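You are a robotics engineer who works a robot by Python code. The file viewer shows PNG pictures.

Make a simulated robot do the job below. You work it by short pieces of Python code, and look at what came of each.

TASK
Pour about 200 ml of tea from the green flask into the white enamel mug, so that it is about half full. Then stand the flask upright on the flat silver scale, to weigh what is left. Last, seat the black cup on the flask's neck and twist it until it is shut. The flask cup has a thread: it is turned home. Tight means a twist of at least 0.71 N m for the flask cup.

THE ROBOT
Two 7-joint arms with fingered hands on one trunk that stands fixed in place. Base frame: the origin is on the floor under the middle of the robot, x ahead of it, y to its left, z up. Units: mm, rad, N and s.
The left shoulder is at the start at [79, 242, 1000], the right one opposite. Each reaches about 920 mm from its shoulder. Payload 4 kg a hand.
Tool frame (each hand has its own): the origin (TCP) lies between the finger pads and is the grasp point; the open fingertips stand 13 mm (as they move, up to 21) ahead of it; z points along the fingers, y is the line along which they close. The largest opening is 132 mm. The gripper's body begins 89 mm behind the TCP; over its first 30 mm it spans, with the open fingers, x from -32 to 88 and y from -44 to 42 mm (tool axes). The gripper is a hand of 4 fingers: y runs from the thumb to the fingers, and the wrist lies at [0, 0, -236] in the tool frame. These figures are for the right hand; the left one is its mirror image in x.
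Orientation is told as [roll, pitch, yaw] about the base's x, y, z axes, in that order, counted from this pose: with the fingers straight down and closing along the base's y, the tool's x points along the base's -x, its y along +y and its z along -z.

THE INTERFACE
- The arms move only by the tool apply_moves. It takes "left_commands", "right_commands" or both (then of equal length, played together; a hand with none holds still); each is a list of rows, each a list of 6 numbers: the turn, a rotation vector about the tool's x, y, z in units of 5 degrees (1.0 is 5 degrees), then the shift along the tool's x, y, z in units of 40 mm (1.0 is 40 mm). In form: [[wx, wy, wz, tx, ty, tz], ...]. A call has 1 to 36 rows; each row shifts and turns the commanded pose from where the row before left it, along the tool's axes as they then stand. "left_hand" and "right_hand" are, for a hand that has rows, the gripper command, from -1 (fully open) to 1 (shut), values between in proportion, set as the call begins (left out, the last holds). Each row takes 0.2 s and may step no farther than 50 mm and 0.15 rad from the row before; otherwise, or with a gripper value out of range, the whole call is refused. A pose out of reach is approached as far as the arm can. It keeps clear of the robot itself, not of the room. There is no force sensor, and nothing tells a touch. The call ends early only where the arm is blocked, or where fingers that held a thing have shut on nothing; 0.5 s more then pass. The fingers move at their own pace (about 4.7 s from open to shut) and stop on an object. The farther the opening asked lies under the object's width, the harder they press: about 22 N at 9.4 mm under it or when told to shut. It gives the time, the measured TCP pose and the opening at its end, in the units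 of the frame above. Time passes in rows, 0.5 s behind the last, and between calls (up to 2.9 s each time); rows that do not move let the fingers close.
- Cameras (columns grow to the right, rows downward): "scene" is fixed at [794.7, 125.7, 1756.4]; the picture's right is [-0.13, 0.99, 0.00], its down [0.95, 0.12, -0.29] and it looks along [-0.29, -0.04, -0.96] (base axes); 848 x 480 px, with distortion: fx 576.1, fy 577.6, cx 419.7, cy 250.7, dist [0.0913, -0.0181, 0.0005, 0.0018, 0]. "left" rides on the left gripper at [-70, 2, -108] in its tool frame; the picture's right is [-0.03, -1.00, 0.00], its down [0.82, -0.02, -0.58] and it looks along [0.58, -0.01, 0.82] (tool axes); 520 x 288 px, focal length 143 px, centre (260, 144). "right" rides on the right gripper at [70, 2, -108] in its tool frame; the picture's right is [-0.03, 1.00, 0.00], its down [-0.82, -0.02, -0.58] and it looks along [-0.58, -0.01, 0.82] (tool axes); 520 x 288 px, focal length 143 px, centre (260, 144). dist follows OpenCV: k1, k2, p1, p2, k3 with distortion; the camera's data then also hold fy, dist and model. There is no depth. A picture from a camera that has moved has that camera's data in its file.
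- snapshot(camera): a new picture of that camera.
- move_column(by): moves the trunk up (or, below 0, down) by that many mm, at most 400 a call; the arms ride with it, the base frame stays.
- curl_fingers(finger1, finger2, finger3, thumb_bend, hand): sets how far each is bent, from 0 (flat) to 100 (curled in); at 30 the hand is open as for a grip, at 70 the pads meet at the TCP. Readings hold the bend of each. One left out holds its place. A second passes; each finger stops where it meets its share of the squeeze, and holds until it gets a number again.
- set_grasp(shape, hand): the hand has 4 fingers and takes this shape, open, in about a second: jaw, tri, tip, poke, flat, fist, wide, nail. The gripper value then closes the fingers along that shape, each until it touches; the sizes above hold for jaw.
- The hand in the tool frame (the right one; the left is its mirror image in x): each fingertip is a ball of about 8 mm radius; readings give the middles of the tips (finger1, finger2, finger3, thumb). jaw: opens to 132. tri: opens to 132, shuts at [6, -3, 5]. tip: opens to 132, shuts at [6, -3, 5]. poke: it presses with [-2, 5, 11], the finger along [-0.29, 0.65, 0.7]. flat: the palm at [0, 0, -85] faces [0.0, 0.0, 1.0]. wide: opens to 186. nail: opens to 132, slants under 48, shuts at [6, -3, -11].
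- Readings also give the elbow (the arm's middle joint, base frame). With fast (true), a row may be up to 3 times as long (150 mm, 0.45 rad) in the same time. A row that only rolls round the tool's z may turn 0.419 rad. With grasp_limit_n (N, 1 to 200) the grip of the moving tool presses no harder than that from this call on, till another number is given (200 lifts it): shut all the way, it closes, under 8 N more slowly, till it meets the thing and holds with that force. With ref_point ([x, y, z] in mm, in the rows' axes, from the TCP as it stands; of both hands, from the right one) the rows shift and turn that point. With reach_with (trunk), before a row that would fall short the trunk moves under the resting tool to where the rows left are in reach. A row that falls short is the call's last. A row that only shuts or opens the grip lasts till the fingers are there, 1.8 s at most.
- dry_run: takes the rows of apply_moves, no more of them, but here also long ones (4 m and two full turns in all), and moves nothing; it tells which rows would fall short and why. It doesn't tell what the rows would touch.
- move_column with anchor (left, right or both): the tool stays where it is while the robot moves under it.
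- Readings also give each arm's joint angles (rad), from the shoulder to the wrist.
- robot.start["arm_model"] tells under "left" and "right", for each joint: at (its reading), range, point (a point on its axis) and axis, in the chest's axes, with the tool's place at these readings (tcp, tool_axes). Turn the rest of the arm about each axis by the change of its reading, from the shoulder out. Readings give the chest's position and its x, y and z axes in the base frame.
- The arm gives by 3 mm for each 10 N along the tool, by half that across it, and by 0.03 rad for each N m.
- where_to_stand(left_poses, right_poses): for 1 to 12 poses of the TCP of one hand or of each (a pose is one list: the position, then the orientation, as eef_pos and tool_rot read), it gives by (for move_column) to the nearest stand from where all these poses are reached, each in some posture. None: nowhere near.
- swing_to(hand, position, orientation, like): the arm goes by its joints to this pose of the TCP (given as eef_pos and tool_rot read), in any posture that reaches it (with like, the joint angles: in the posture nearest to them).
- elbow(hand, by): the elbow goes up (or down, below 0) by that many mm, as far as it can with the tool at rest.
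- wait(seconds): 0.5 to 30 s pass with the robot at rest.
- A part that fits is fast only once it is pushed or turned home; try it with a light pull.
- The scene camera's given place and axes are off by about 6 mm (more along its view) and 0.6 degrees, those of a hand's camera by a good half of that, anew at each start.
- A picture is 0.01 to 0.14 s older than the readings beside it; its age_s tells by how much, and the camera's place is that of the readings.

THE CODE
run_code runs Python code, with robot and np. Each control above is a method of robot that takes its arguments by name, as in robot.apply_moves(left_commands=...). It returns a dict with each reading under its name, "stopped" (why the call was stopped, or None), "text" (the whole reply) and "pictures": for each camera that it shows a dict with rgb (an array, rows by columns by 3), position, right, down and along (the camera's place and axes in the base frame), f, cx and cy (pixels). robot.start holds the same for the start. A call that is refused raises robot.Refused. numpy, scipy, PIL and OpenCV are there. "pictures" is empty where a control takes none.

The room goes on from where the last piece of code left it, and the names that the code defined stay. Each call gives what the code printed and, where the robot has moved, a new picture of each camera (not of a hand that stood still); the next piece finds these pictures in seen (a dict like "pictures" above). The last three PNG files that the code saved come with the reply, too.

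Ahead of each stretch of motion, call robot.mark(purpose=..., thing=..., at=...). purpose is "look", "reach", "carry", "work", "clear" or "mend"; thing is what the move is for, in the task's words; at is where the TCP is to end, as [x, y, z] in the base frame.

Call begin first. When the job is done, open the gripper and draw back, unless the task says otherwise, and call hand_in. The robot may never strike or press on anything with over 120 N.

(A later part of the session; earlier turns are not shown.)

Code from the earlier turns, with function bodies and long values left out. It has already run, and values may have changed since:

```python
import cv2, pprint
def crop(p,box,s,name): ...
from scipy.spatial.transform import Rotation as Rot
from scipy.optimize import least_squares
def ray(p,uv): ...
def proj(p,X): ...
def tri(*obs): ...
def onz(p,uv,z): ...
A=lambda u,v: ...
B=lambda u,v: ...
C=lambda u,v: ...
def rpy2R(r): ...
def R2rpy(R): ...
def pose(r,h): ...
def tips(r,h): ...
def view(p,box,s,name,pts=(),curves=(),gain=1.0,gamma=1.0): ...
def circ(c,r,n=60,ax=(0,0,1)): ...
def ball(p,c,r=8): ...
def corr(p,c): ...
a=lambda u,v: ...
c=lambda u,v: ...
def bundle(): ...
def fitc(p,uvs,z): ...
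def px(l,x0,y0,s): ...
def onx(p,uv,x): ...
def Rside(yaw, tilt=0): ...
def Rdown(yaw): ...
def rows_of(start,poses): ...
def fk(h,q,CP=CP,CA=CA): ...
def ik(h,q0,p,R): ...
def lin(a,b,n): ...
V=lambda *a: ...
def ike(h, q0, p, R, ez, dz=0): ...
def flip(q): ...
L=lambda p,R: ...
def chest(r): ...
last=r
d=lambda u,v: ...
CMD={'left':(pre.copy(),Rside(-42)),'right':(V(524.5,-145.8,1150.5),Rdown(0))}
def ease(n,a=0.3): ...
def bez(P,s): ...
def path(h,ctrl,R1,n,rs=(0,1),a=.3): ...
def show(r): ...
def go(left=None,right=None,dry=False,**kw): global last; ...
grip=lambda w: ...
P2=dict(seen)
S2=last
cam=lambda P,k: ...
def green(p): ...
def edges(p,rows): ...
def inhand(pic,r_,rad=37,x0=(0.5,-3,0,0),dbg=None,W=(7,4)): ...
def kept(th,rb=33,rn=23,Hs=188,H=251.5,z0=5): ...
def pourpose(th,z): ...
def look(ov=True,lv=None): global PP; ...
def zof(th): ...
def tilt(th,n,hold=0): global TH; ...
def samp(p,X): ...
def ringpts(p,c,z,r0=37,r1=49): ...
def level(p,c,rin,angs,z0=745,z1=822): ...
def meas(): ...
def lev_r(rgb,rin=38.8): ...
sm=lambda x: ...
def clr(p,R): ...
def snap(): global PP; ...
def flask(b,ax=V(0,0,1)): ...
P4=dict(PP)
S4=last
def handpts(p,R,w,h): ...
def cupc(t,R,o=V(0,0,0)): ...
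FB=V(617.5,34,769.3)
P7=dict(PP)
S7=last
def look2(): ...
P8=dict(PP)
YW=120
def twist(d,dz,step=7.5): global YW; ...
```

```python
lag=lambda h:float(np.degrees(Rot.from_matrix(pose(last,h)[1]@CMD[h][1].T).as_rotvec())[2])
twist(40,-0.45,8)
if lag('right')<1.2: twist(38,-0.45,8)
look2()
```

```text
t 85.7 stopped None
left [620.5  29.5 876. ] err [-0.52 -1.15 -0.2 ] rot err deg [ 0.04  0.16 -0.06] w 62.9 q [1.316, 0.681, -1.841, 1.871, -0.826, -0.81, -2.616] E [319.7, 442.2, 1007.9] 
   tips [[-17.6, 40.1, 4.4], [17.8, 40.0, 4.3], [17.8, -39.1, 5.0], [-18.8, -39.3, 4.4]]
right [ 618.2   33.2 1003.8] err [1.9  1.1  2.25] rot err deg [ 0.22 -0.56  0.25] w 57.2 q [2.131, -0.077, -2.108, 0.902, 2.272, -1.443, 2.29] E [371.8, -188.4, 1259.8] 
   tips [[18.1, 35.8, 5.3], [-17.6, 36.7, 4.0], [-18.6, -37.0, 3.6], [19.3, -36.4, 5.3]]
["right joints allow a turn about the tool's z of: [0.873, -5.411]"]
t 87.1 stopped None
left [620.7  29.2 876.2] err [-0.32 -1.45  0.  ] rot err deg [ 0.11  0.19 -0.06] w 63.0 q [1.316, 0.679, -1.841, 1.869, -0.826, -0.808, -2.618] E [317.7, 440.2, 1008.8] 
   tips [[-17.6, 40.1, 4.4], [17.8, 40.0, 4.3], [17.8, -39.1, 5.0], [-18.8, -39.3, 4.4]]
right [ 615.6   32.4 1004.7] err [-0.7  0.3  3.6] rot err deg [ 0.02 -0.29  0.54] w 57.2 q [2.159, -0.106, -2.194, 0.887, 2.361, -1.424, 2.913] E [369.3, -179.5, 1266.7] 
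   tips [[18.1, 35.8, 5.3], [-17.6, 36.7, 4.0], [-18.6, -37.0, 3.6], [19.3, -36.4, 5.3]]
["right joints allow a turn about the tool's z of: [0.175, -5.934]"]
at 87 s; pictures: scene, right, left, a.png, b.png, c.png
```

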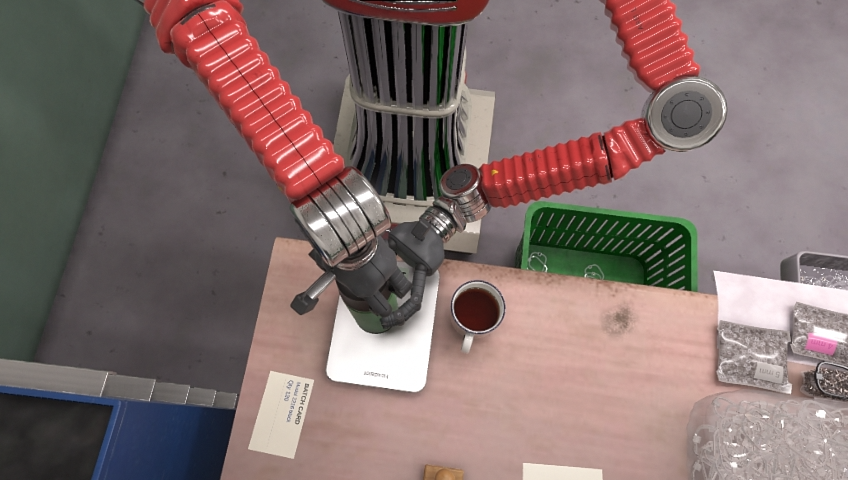

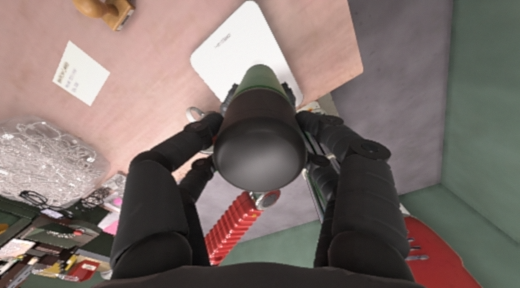

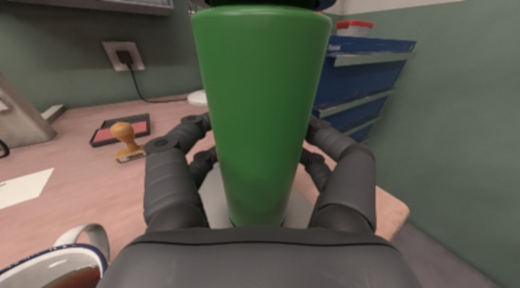

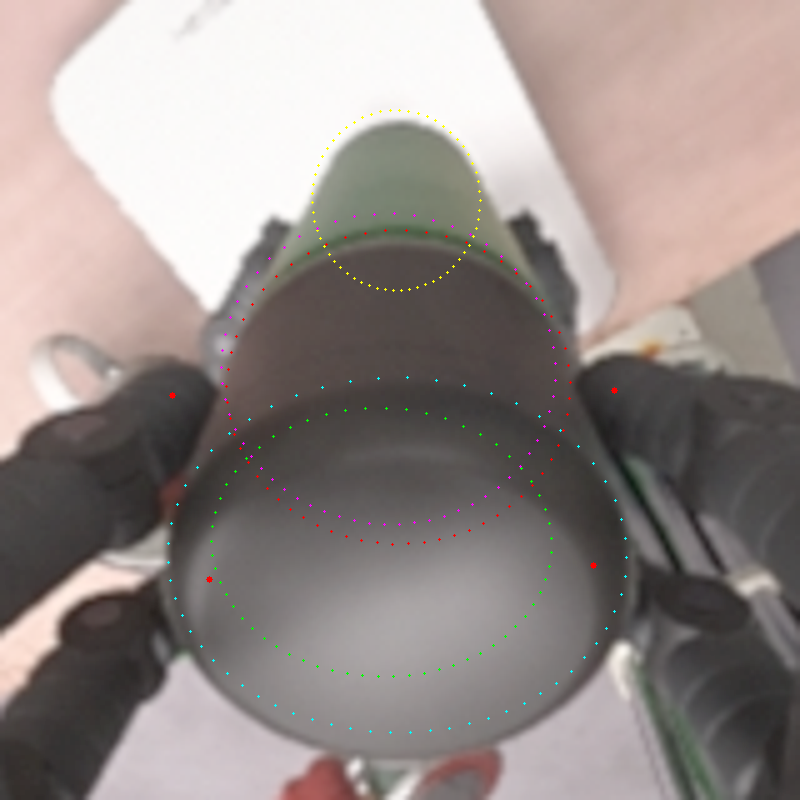

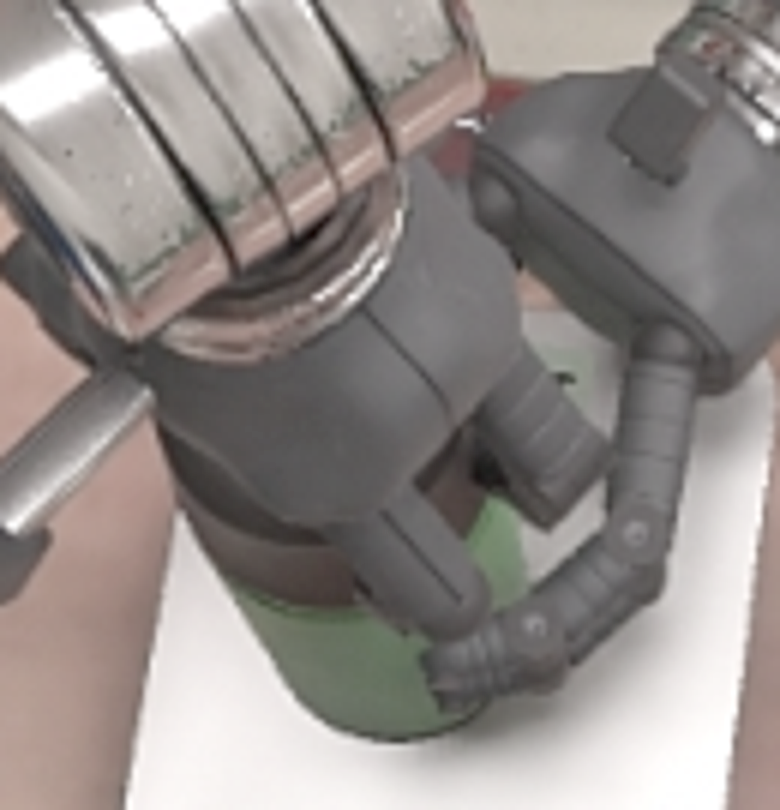

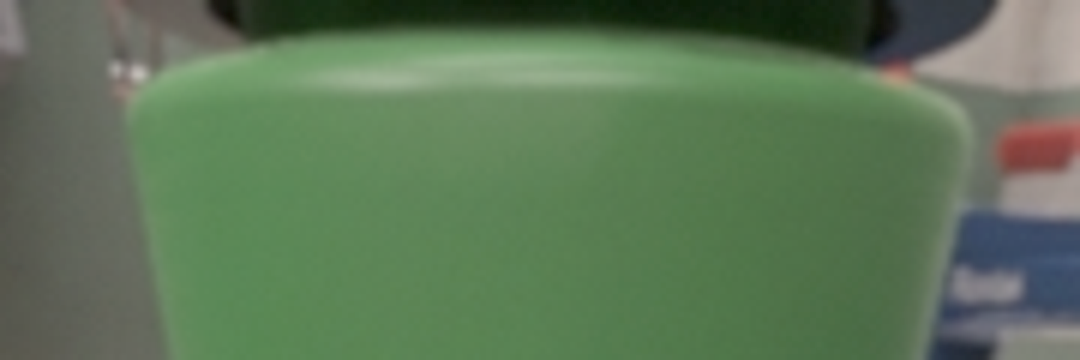

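```python
P9=dict(PP)
robot.mark(purpose="reach",thing="black cup",at=list(CMD['right'][0]))
r=go(right=[CMD['right']],right_hand=grip(82))
assert r['right_gripper_width']>76
p0=CMD['right'][0];n=18
rp=[(p0,Rdown(YW+(120-YW)*s)) for s in ease(n,.18)]
print(np.abs(np.array(rows_of(CMD['right'],rp))).max(0))
rows=[[0.,0.,x[2],0.,0.,0.] for x in rows_of(CMD['right'],rp)]
r=robot.apply_moves(right_commands=rows);last=r;CMD['right']=rp[-1];YW=120;show(r)
look2()
```

```text
t 88.4 stopped None
left [620.4  29.9 876. ] err [-0.62 -0.75 -0.2 ] rot err deg [-0.    0.1   0.28] w 62.9 q [1.314, 0.681, -1.841, 1.873, -0.826, -0.813, -2.618] E [316.8, 444.0, 1008.1] 
   tips [[-17.6, 40.1, 4.4], [17.8, 40.0, 4.3], [17.8, -39.1, 5.0], [-18.8, -39.3, 4.4]]
right [615.2  32.3 999.5] err [-1.1  0.2 -1.6] rot err deg [-0.08 -0.02 -0.04] w 80.3 q [2.157, -0.105, -2.196, 0.894, 2.363, -1.421, 2.925] E [368.8, -183.2, 1265.4] 
   tips [[18.0, 48.0, 5.7], [-17.8, 48.6, 5.1], [-17.7, -50.4, 4.9], [19.0, -48.8, 4.8]]
["right joints allow a turn about the tool's z of: [0.175, -5.934]"]
[0.   0.   4.42 0.   0.   0.  ]
t 92.4 stopped None
left [620.6  30.  876. ] err [-0.42 -0.65 -0.2 ] rot err deg [ 0.    0.05 -0.  ] w 62.9 q [1.314, 0.681, -1.841, 1.871, -0.827, -0.812, -2.618] E [321.2, 441.4, 1010.1] 
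   tips [[-17.6, 40.1, 4.4], [17.8, 40.0, 4.3], [17.8, -39.1, 5.0], [-18.8, -39.3, 4.4]]
right [615.   32.1 999.7] err [-1.3  0.  -1.4] rot err deg [0.08 0.31 0.44] w 80.8 q [1.915, -0.016, -1.639, 0.892, 1.801, -1.663, -2.761] E [394.0, -207.3, 1202.6] 
   tips [[18.4, 48.4, 5.0], [-17.8, 48.6, 5.1], [-17.7, -50.4, 4.9], [19.0, -48.8, 4.8]]
at 92 s; pictures: scene, right, left, a.png, b.png, c.png
```

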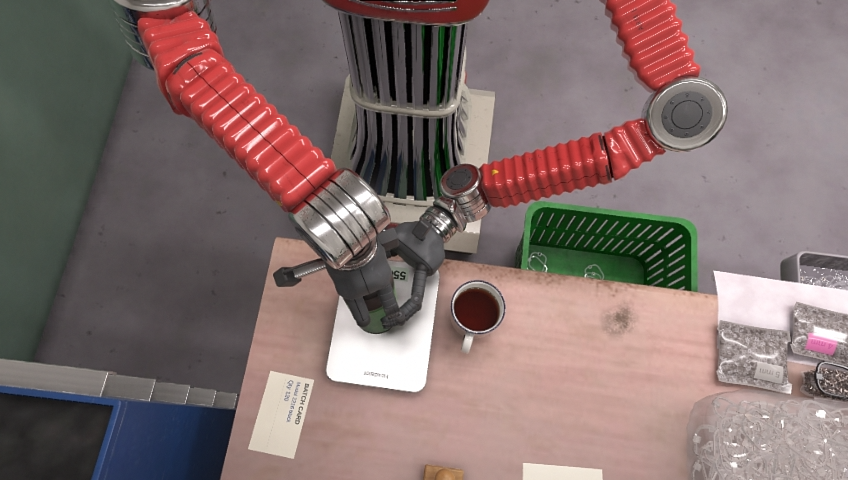

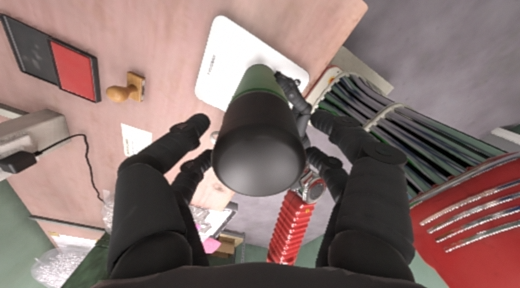

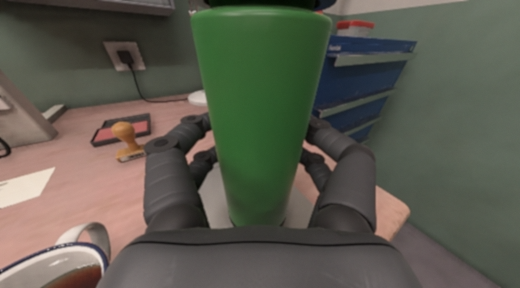

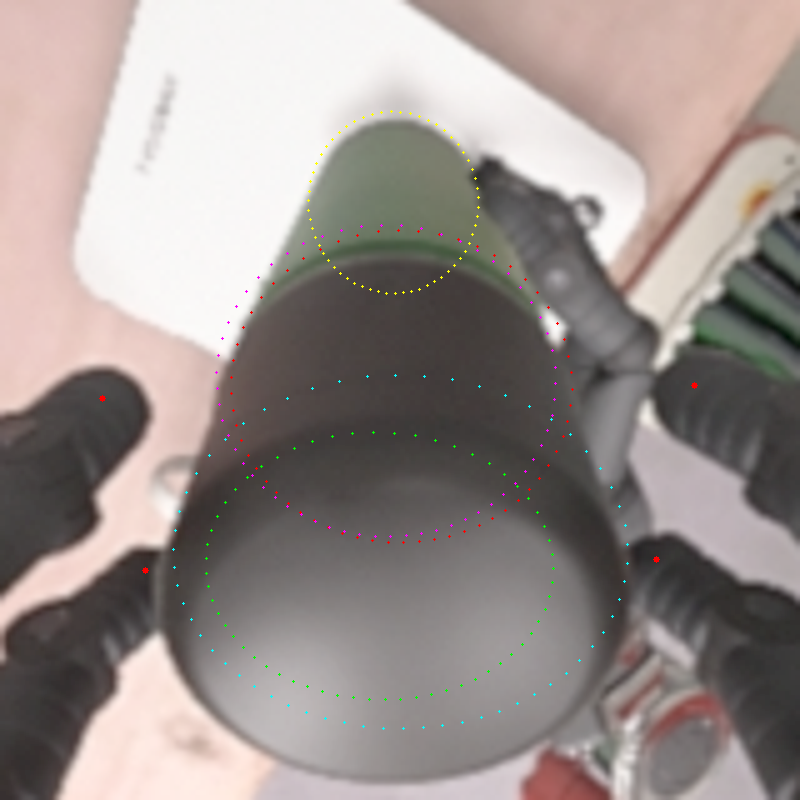

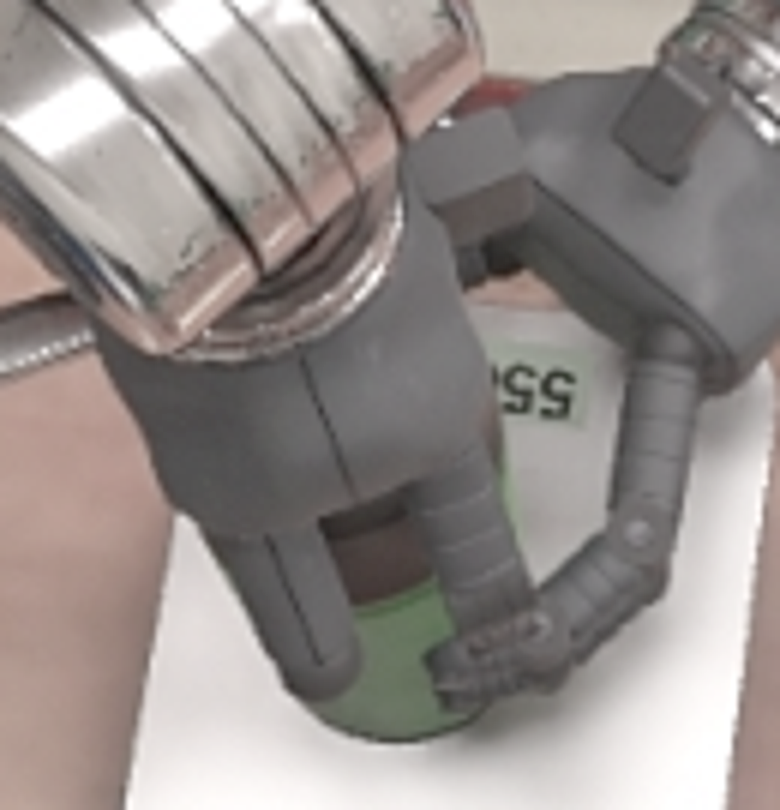

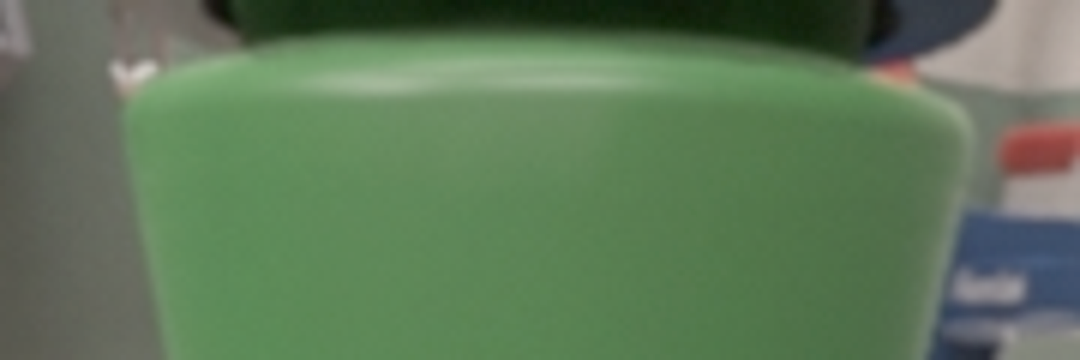

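```python
robot.mark(purpose="reach",thing="black cup",at=list(CMD['right'][0]))
r=go(right=[CMD['right']],right_hand=1.0)
T0=np.array(r['right_fingertips']);TL0=np.array(r['left_fingertips'])
def fing():
    T=np.array(last['right_fingertips']);a=np.arctan2(T[:,1],T[:,0])-np.arctan2(T0[:,1],T0[:,0]);return float(np.degrees(a).mean())
_show=show
show=lambda r:print('t',r['t'],r['stopped'],'yaw',YW,'lagR %.2f lagL %.2f fing %.1f'%(lag('right'),lag('left'),fing()),'zR',r['right_eef_pos'],'w',r['right_gripper_width'],r['left_gripper_width'],'q7',r['right_joint angles'][6],'L',r['left_eef_pos'])
for i in range(8):
    twist(40,-0.45-(0.8 if i==0 else 0),8)
    if lag('right')>1.0 or abs(fing())>2.5 or last['stopped']:break
_show(last);look2()
```

```text
t 94.2 stopped None
left [620.5  29.8 876. ] err [-0.52 -0.85 -0.2 ] rot err deg [ 0.02  0.1  -0.17] w 62.9 q [1.314, 0.681, -1.841, 1.871, -0.826, -0.813, -2.618] E [318.5, 442.9, 1010.2] 
   tips [[-17.6, 40.1, 4.4], [17.8, 40.0, 4.3], [17.8, -39.1, 5.0], [-18.8, -39.3, 4.4]]
right [615.   32.1 999.3] err [-1.3  0.  -1.8] rot err deg [0.08 0.31 0.21] w 56.5 q [1.915, -0.016, -1.639, 0.89, 1.801, -1.662, -2.759] E [394.0, -207.3, 1202.6] 
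   tips [[18.1, 33.9, 4.2], [-17.9, 36.6, 5.5], [-18.3, -39.1, 4.8], [18.2, -35.5, 5.6]]
["right joints allow a turn about the tool's z of: [5.934, -0.175]"]
t 95.7 None yaw 80 lagR 1.65 lagL -1.61 fing -0.0 zR [615.4, 32.8, 1000.1] w 56.5 60.3 q7 -2.089 L [622.6, 30.1, 876.6]
["right joints allow a turn about the tool's z of: [5.236, -0.873]"]
t 95.7 stopped None
left [622.6  30.1 876.6] err [ 1.58 -0.55  0.4 ] rot err deg [ 0.13  0.09 -1.61] w 60.3 q [1.319, 0.688, -1.84, 1.861, -0.852, -0.773, -2.592] E [320.5, 445.5, 1010.3] 
   tips [[-17.6, 40.1, 4.4], [18.3, 39.5, 6.2], [18.0, -37.1, 3.9], [-17.8, -37.1, 3.4]]
right [ 615.4   32.8 1000.1] err [-0.9   0.7   0.25] rot err deg [0.16 0.26 1.65] w 56.5 q [1.941, -0.017, -1.691, 0.895, 1.857, -1.635, -2.089] E [389.0, -202.5, 1209.8] 
   tips [[18.1, 33.9, 4.2], [-17.9, 36.6, 5.5], [-18.1, -38.5, 4.8], [18.2, -35.5, 5.6]]
at 96 s; pictures: scene, right, left, a.png, b.png, c.png
```

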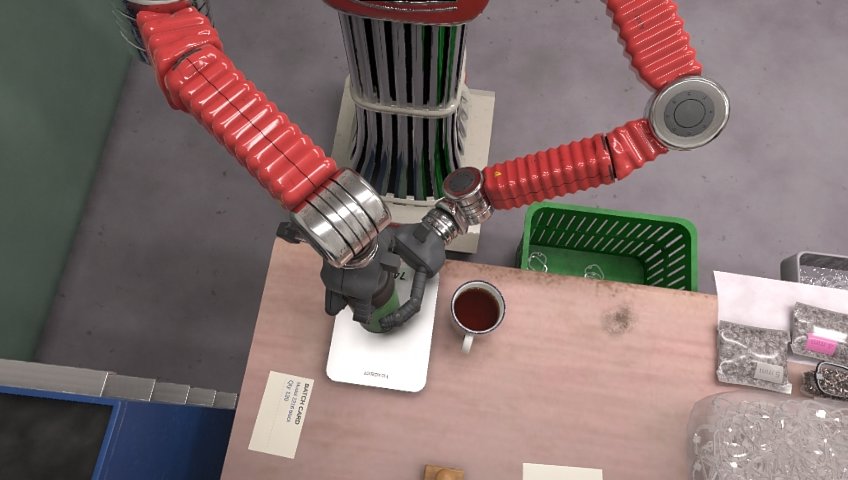

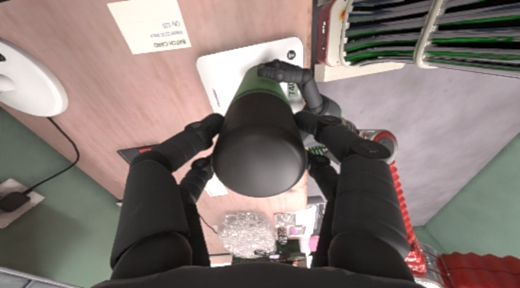

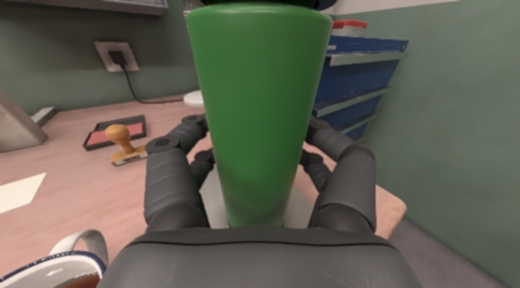

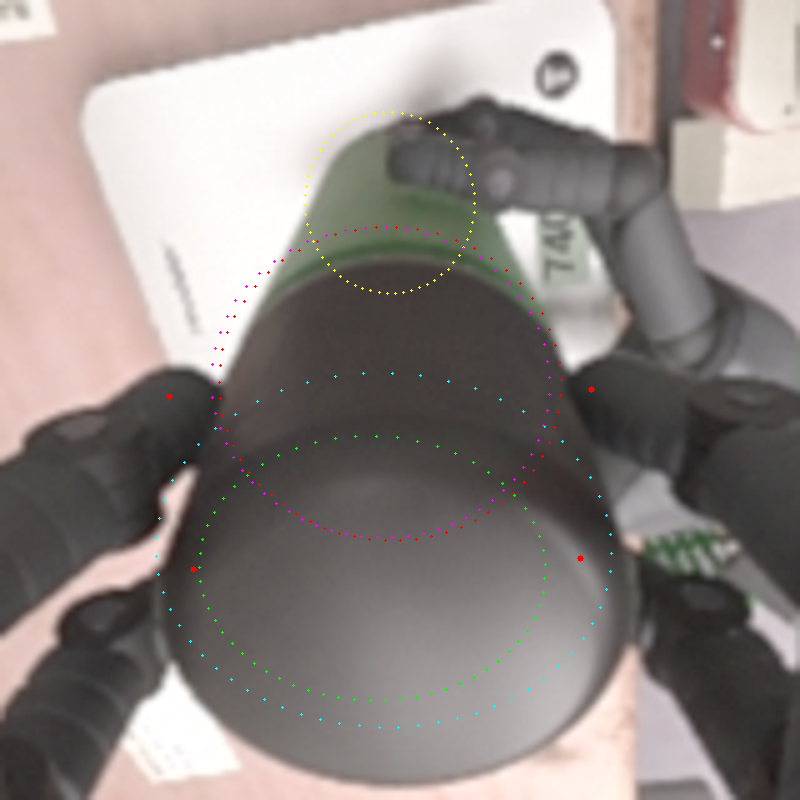

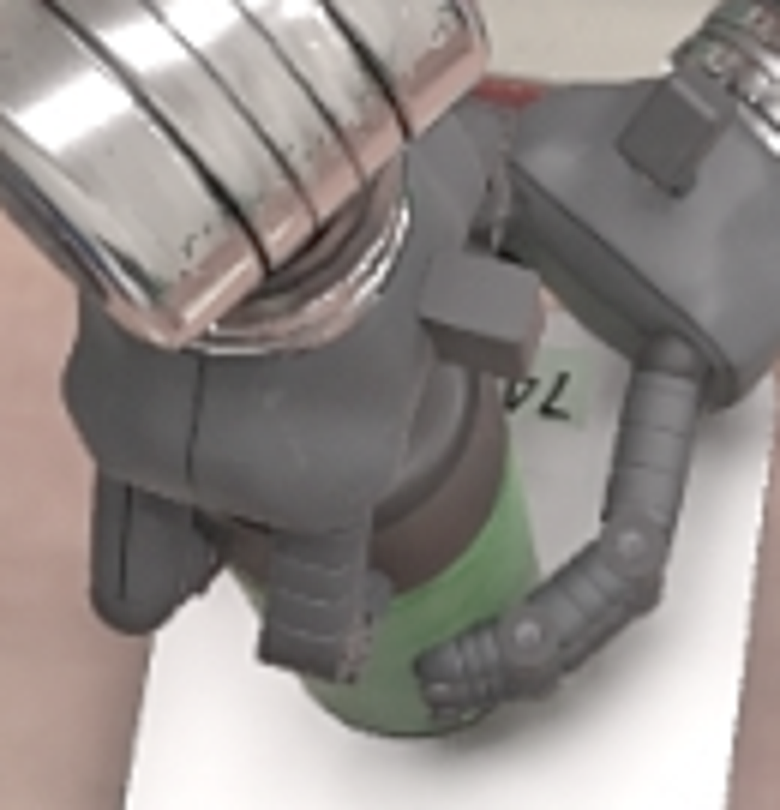

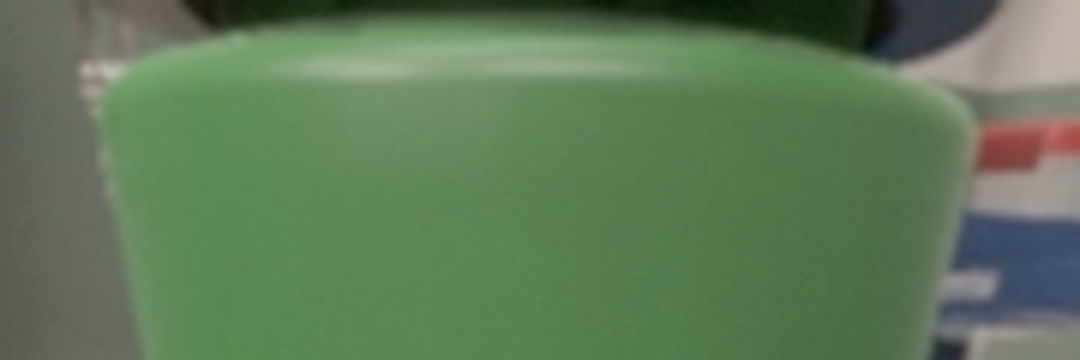

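```python
P10=dict(PP)
twist(8,0,2);_show(last);look2()
```

```text
t 96.8 None yaw 72 lagR 1.57 lagL -1.15 fing -0.2 zR [613.4, 35.1, 1000.4] w 56.5 57.5 q7 -1.951 L [623.4, 29.7, 876.6]
["right joints allow a turn about the tool's z of: [5.061, -1.047]"]
t 96.8 stopped None
left [623.4  29.7 876.6] err [ 2.38 -0.95  0.4 ] rot err deg [ 0.13  0.1  -1.15] w 57.5 q [1.321, 0.682, -1.84, 1.857, -0.843, -0.778, -2.597] E [322.2, 443.3, 1008.0] 
   tips [[-18.1, 38.0, 4.6], [18.4, 37.6, 4.8], [18.3, -35.4, 3.9], [-18.2, -35.3, 4.2]]
right [ 613.4   35.1 1000.4] err [-2.9   3.    0.55] rot err deg [0.49 0.81 1.57] w 56.5 q [1.939, -0.021, -1.689, 0.888, 1.862, -1.641, -1.951] E [388.6, -204.0, 1207.8] 
   tips [[18.7, 34.5, 5.4], [-17.7, 37.0, 5.2], [-18.1, -38.5, 4.8], [18.2, -35.5, 5.6]]
at 97 s; pictures: scene, right, left, a.png, b.png, c.png
```

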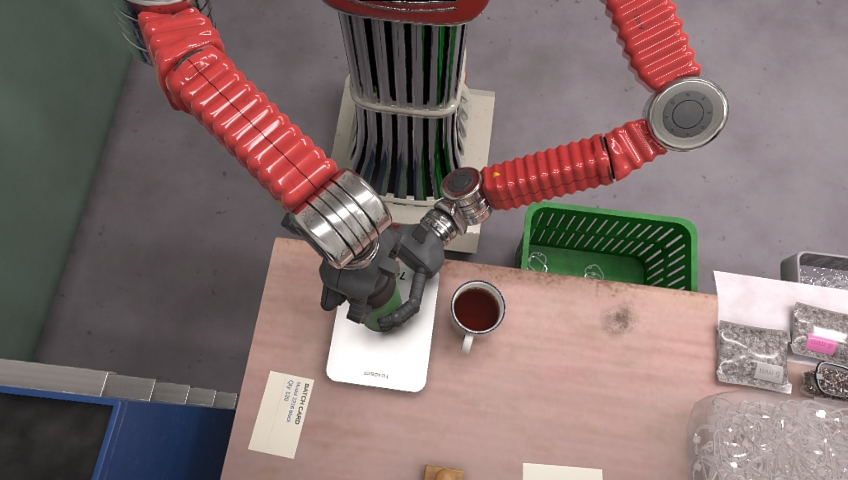

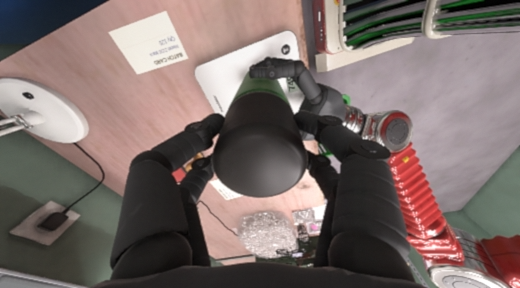

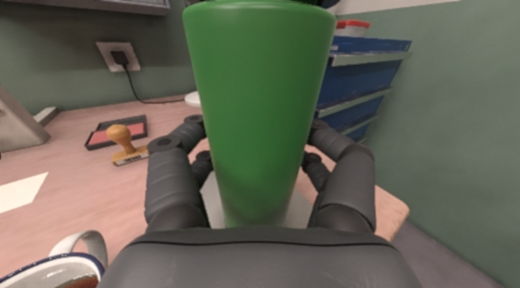

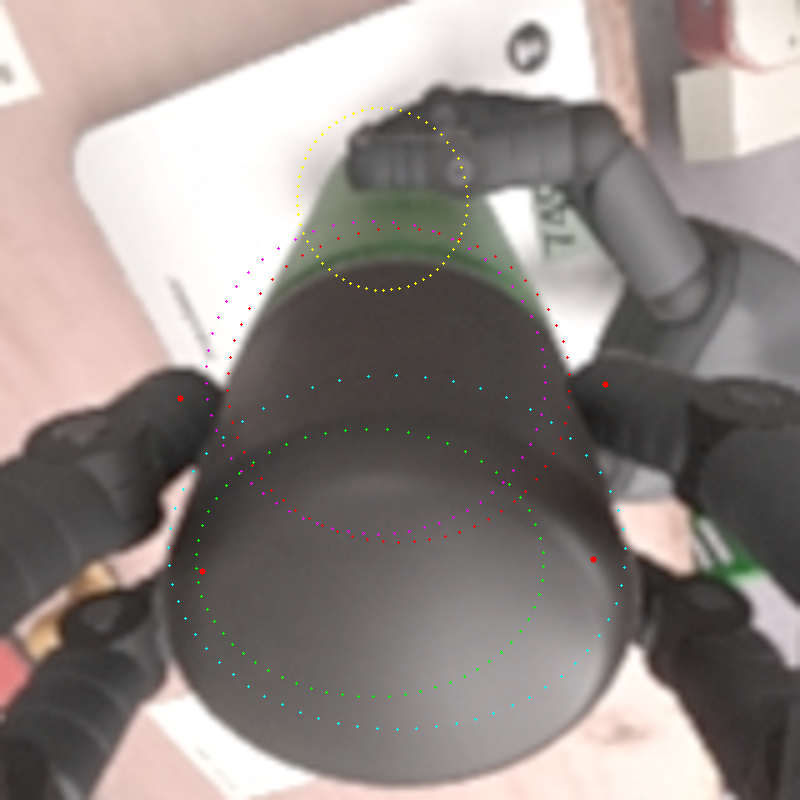

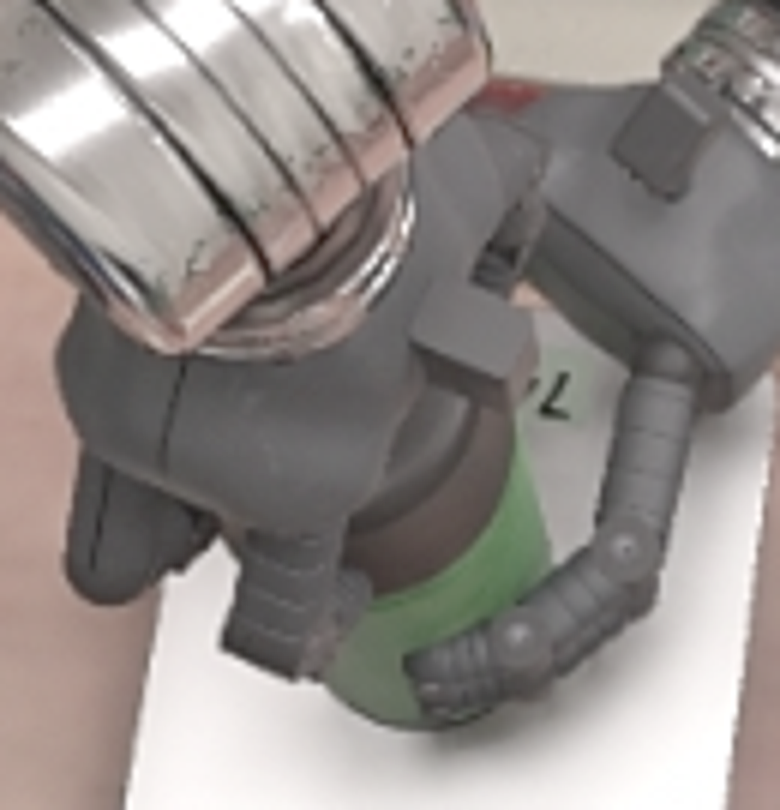

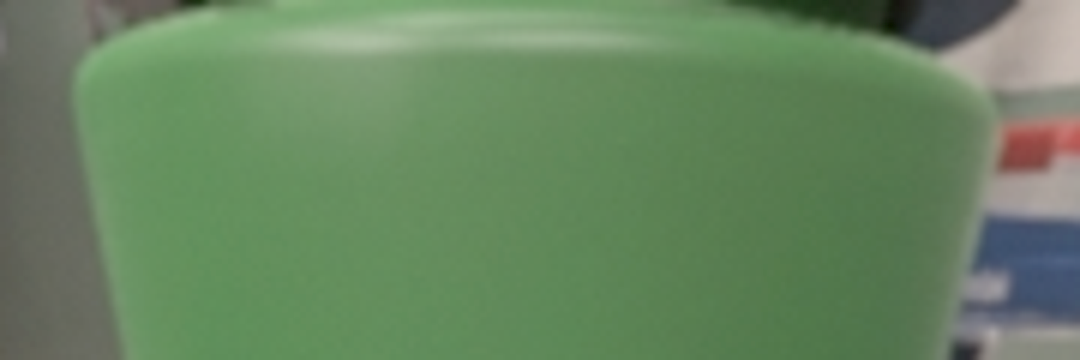

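```python
P11=dict(PP);S11=last
def camrot(a,b,mask):
    g=lambda p:cv2.cvtColor(p['rgb'],cv2.COLOR_RGB2GRAY)
    p0=cv2.goodFeaturesToTrack(g(a),200,.01,6,mask=mask);p1,st,_=cv2.calcOpticalFlowPyrLK(g(a),g(b),p0,None,winSize=(15,15))
    k=st[:,0]==1;un=lambda p:(lambda d:d/np.linalg.norm(d,axis=1)[:,None])(np.c_[(p[:,0]+.5-260)/142.6,(p[:,1]+.5-144)/142.6,np.ones(len(p))])
    d0,d1=un(p0[k,0]),un(p1[k,0])
    o=least_squares(lambda x:(Rot.from_rotvec(x).apply(d1)-d0).ravel(),np.zeros(3),loss='cauchy',f_scale=.003)
    return np.degrees(np.array([a['right'],a['down'],a['along']]).T@o.x)
mask=np.zeros((288,520),np.uint8);mask[:110,:175]=255;mask[:110,345:]=255
for nm,P in (('free',P4),('grip',P7),('seated',P8),('turn1',P9),('home',P10),('now',P11)): print(nm,camrot(P7['left'],P['left'],mask))
def widths(p):
    g=green(p);out=[]
    for v in (45,70,95):
        row=g[v-1:v+2].mean(0);us=np.where(row[150:370]>15)[0]+150;out.append((int(us[0]),int(us[-1])))
    return out
for nm,P,s_ in (('free0',P2,S2),('free',P4,S4),('grip',P7,S7),('now',P11,S11)): print(nm,inhand(P['left'],s_,36.5,x0=(2,-8 if nm=='now' else -4,0,-2)),widths(P['left']))
```

```text
free [-0.03  0.03  0.05]
grip [0. 0. 0.]
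seated [ 0.12 -0.05 -0.04]
turn1 [0.19 0.01 0.06]
home [ 0.25 -0.04 -1.32]
now [ 0.17 -0.07 -0.88]
free0 (array([ 0.19, -3.05, -0.21, -1.92]), 0.21, 14.6) [(196, 324), (201, 319), (206, 313)]
free (array([ 0.39, -3.03, -0.82, -2.35]), 0.36, 10.2) [(196, 323), (201, 318), (207, 312)]
grip (array([ 1.31, -4.44, -0.88, -3.56]), 0.29, 8.8) [(195, 326), (200, 320), (206, 314)]
now (array([  2.68, -12.62,  -0.82,  -1.18]), 0.23, 0.3) [(187, 329), (192, 324), (199, 317)]
at 97 s; pictures: none, as the robot has not moved
```

```python
show=_show
pL,RL=CMD['left'];tg=(pL+RL@V(0,1.0,-10.5),RL)
robot.mark(purpose="reach",thing="green flask",at=list(tg[0]))
YW+=1.3;qr=(CMD['right'][0],Rdown(YW))
r=go([CMD['left']]*4+lin(CMD['left'],tg,3),[qr]*7,left_hand=grip(88))
snap();print(inhand(PP['left'],last,36.5,x0=(0,2,0,-2)))
view(cam(PP,'scene'),(310,210,460,360),6,'b.png',tips(last,'left'),flask(FB),gamma=.7)
```

```text
t 98.6 stopped None
left [612.   37.7 875.9] err [-0.76  0.49 -0.3 ] rot err deg [ 0.08  0.06 -0.06] w 87.0 q [1.311, 0.707, -1.845, 1.904, -0.833, -0.822, -2.627] E [312.7, 447.5, 1008.0] 
   tips [[-18.3, 51.9, 5.2], [18.4, 52.4, 5.8], [18.3, -51.7, 5.3], [-18.2, -52.4, 5.4]]
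right [616.2  31.9 998.9] err [-0.1  -0.2  -0.95] rot err deg [0.22 0.35 0.1 ] w 56.5 q [1.939, -0.021, -1.691, 0.887, 1.855, -1.639, -1.95] E [390.5, -205.8, 1207.5] 
   tips [[17.7, 33.7, 5.3], [-17.9, 36.9, 4.8], [-18.1, -38.5, 4.8], [18.2, -35.5, 5.6]]
["left joints allow a turn about the tool's z of: [0.873, -6.283]", "right joints allow a turn about the tool's z of: [5.061, -1.047]"]
(array([ 0.35,  1.76,  0.17, -0.58]), 0.19, 13.9)
at 99 s; pictures: scene, left, b.png
```

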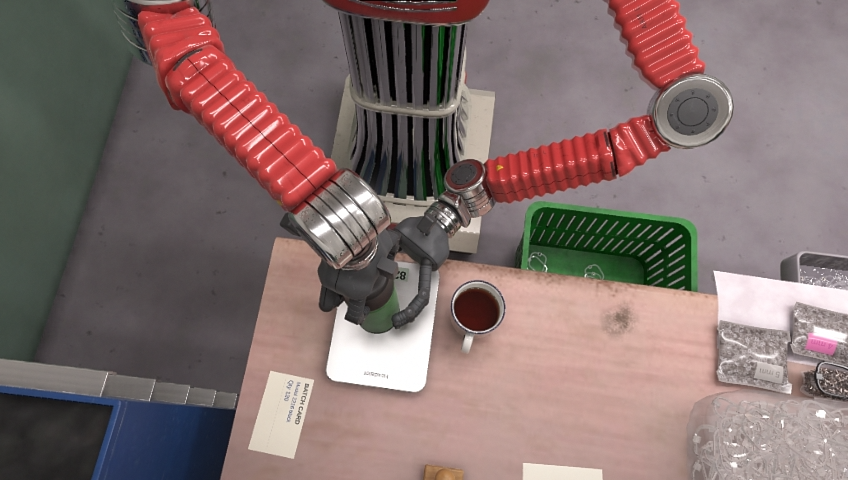

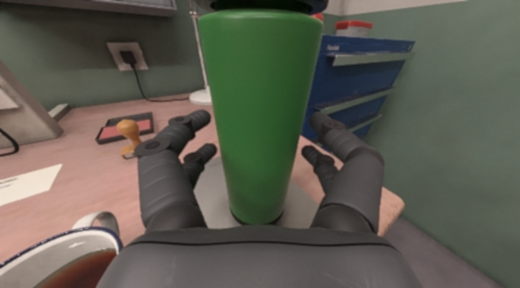

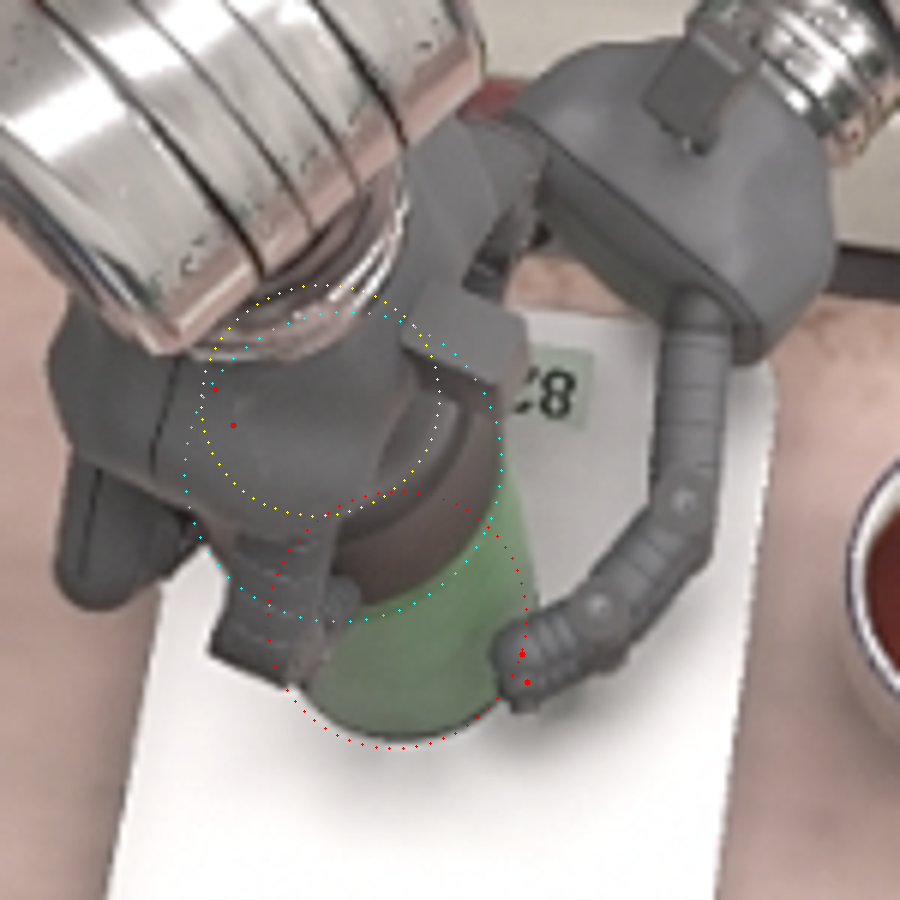

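```python
r=go([CMD['left']],left_hand=1.0)
snap();P12=dict(PP);bR,bL=lag('right'),lag('left')
show=lambda r:print('t',r['t'],r['stopped'],'yaw',YW,'lagR %.2f lagL %.2f fing %.1f'%(lag('right'),lag('left'),fing()),'zR',r['right_eef_pos'],'w',r['right_gripper_width'],r['left_gripper_width'],'q7',r['right_joint angles'][6],'L',r['left_eef_pos'])
prev=0
for d_ in (6,3,3):
    twist(d_,-0.2,1.5);snap();c_=-camrot(P12['left'],PP['left'],mask)[2];print('left cam give',c_,inhand(PP['left'],last,36.5,x0=(0,2,0,-1)))
    if c_>1.85 or c_<prev+.1 or last['stopped']:break
    prev=c_
show=_show;show(last);look2()
```

```text
t 100.2 stopped None
left [612.5  37.8 876. ] err [-0.26  0.59 -0.2 ] rot err deg [0.15 0.05 0.05] w 66.7 q [1.311, 0.707, -1.845, 1.904, -0.836, -0.819, -2.625] E [312.7, 447.5, 1008.0] 
   tips [[-18.6, 41.4, 5.7], [18.0, 42.5, 5.2], [18.2, -40.2, 5.1], [-18.4, -41.2, 5.1]]
right [616.1  32.1 998.8] err [-0.2   0.   -1.05] rot err deg [0.11 0.38 0.21] w 56.5 q [1.939, -0.021, -1.691, 0.888, 1.855, -1.639, -1.951] E [390.5, -205.8, 1207.5] 
   tips [[17.7, 34.8, 4.6], [-17.9, 36.9, 4.8], [-18.1, -38.5, 4.8], [18.2, -35.5, 5.6]]
["left joints allow a turn about the tool's z of: [0.873, -6.283]"]
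t 101.5 None yaw 67.3 lagR 1.80 lagL -1.15 fing -0.4 zR [614.1, 33.4, 1001.0] w 56.6 65.6 q7 -1.873 L [611.9, 36.3, 875.3]
["right joints allow a turn about the tool's z of: [5.061, -1.047]"]
left cam give 1.1395280767916998 (array([ 2.08,  4.65, -0.4 , -0.81]), 0.2, 13.9)
t 102.4 None yaw 64.3 lagR 2.45 lagL -1.78 fing -0.7 zR [613.9, 33.7, 1000.9] w 56.6 65.5 q7 -1.824 L [612.0, 35.8, 875.3]
["right joints allow a turn about the tool's z of: [5.061, -1.222]"]
left cam give 1.65802550647998 (array([ 2.41,  2.68, -0.22, -0.92]), 0.18, 13.6)
t 103.4 None yaw 61.3 lagR 2.53 lagL -2.12 fing -0.7 zR [613.8, 34.2, 1000.0] w 56.6 65.6 q7 -1.778 L [613.7, 34.3, 875.4]
["right joints allow a turn about the tool's z of: [4.887, -1.222]"]
left cam give 1.8991503051806766 (array([ 3.83,  0.48, -0.32, -1.34]), 0.17, 13.2)
t 103.4 stopped None
left [613.7  34.3 875.4] err [ 0.94 -2.91 -0.8 ] rot err deg [ 0.09  0.2  -2.12] w 65.6 q [1.316, 0.716, -1.843, 1.89, -0.869, -0.77, -2.587] E [314.1, 450.7, 1012.1] 
   tips [[-17.4, 43.0, 5.3], [17.9, 43.3, 6.7], [17.4, -39.4, 4.7], [-18.6, -38.8, 5.0]]
right [ 613.8   34.2 1000. ] err [-2.5   2.1   0.75] rot err deg [0.26 0.25 2.53] w 56.6 q [1.948, -0.017, -1.709, 0.901, 1.873, -1.625, -1.778] E [390.3, -206.3, 1211.1] 
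   tips [[18.4, 33.3, 5.4], [-17.6, 37.3, 5.3], [-18.1, -38.5, 4.8], [17.8, -36.5, 5.6]]
at 103 s; pictures: scene, right, left, a.png, b.png, c.png
```

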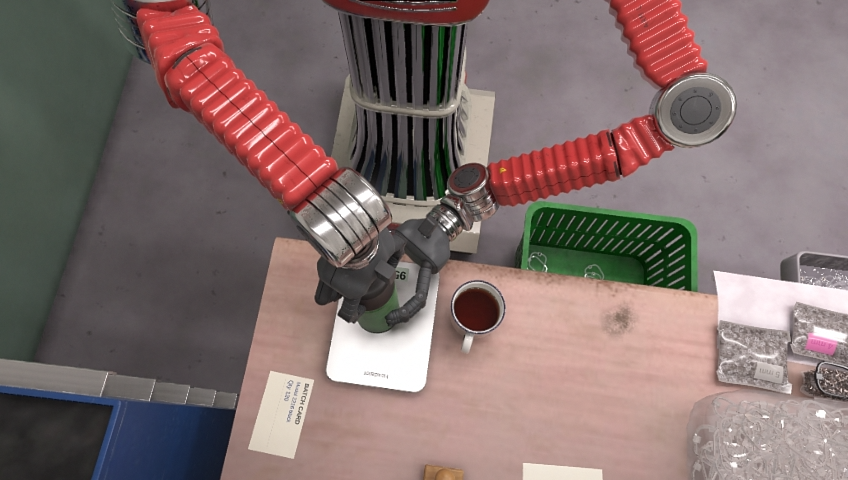

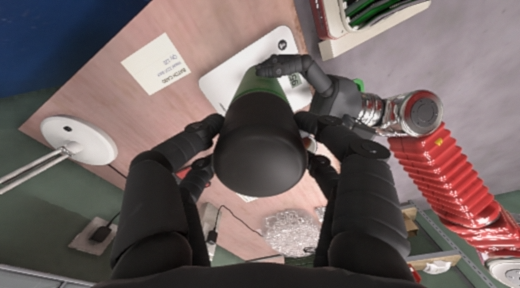

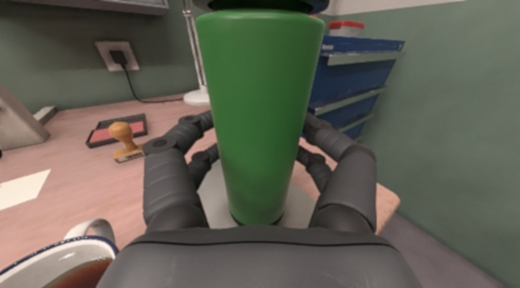

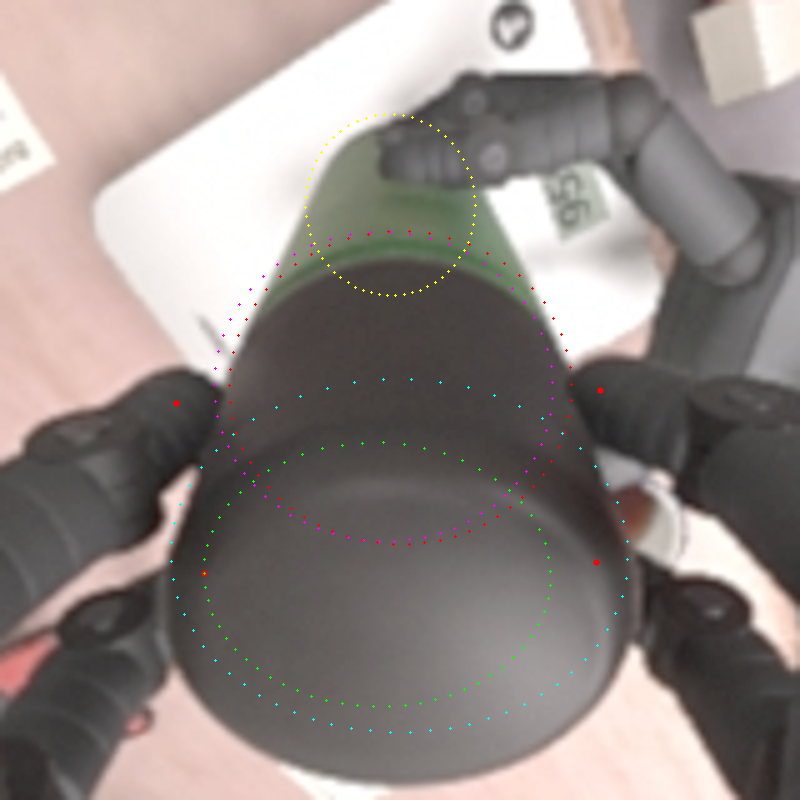

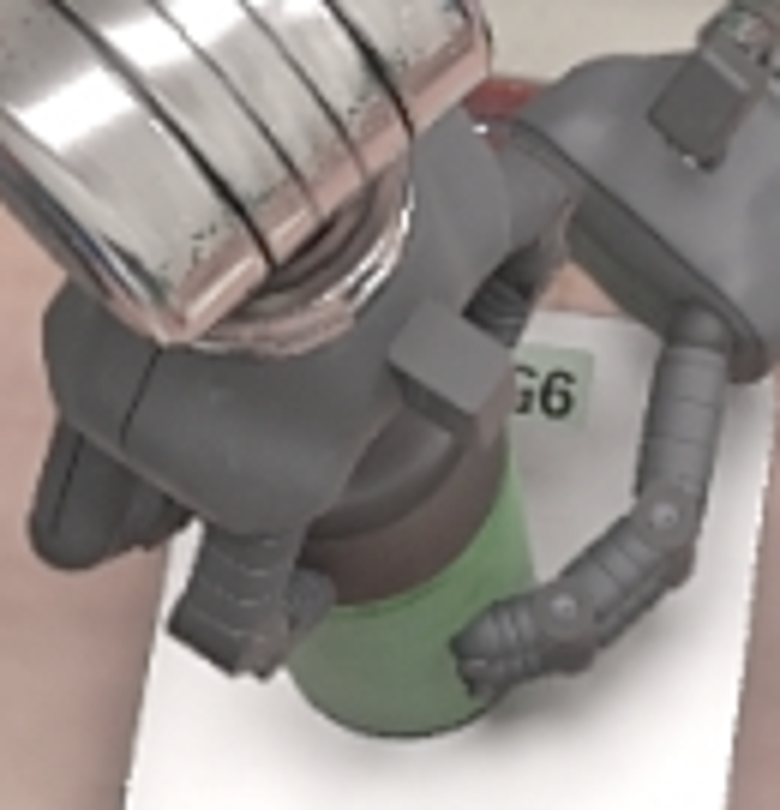

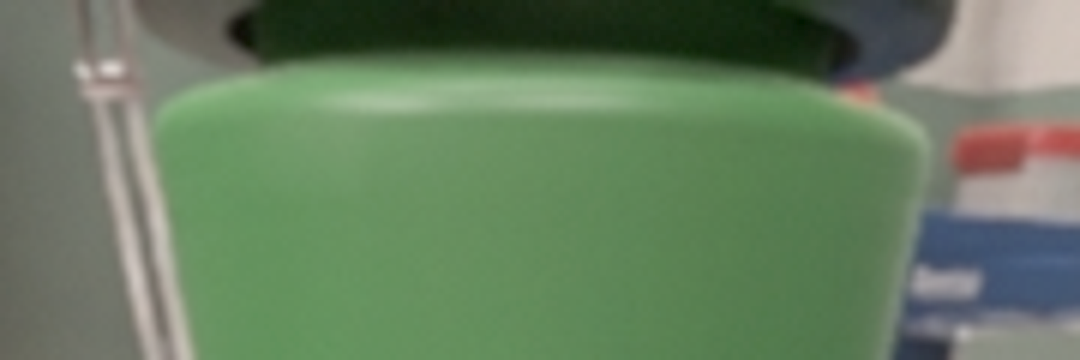

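```python
twist(-4,2.3,1.4);look2()
```

```text
t 104.3 stopped None
left [613.4  34.1 875.6] err [ 0.64 -3.11 -0.6 ] rot err deg [ 0.04  0.15 -1.26] w 65.6 q [1.314, 0.71, -1.845, 1.897, -0.85, -0.792, -2.606] E [313.7, 450.2, 1009.6] 
   tips [[-17.4, 43.0, 5.3], [17.4, 43.1, 4.7], [17.4, -39.4, 4.7], [-18.6, -38.8, 5.0]]
right [ 614.    33.8 1000.4] err [-2.3   1.7  -1.15] rot err deg [0.24 0.39 1.16] w 56.6 q [1.946, -0.019, -1.702, 0.895, 1.866, -1.632, -1.824] E [387.7, -204.9, 1210.4] 
   tips [[18.1, 35.1, 5.4], [-17.6, 37.3, 5.3], [-18.1, -38.5, 4.8], [19.6, -36.5, 5.7]]
["right joints allow a turn about the tool's z of: [5.061, -1.222]"]
at 104 s; pictures: scene, left, a.png, b.png, c.png
```

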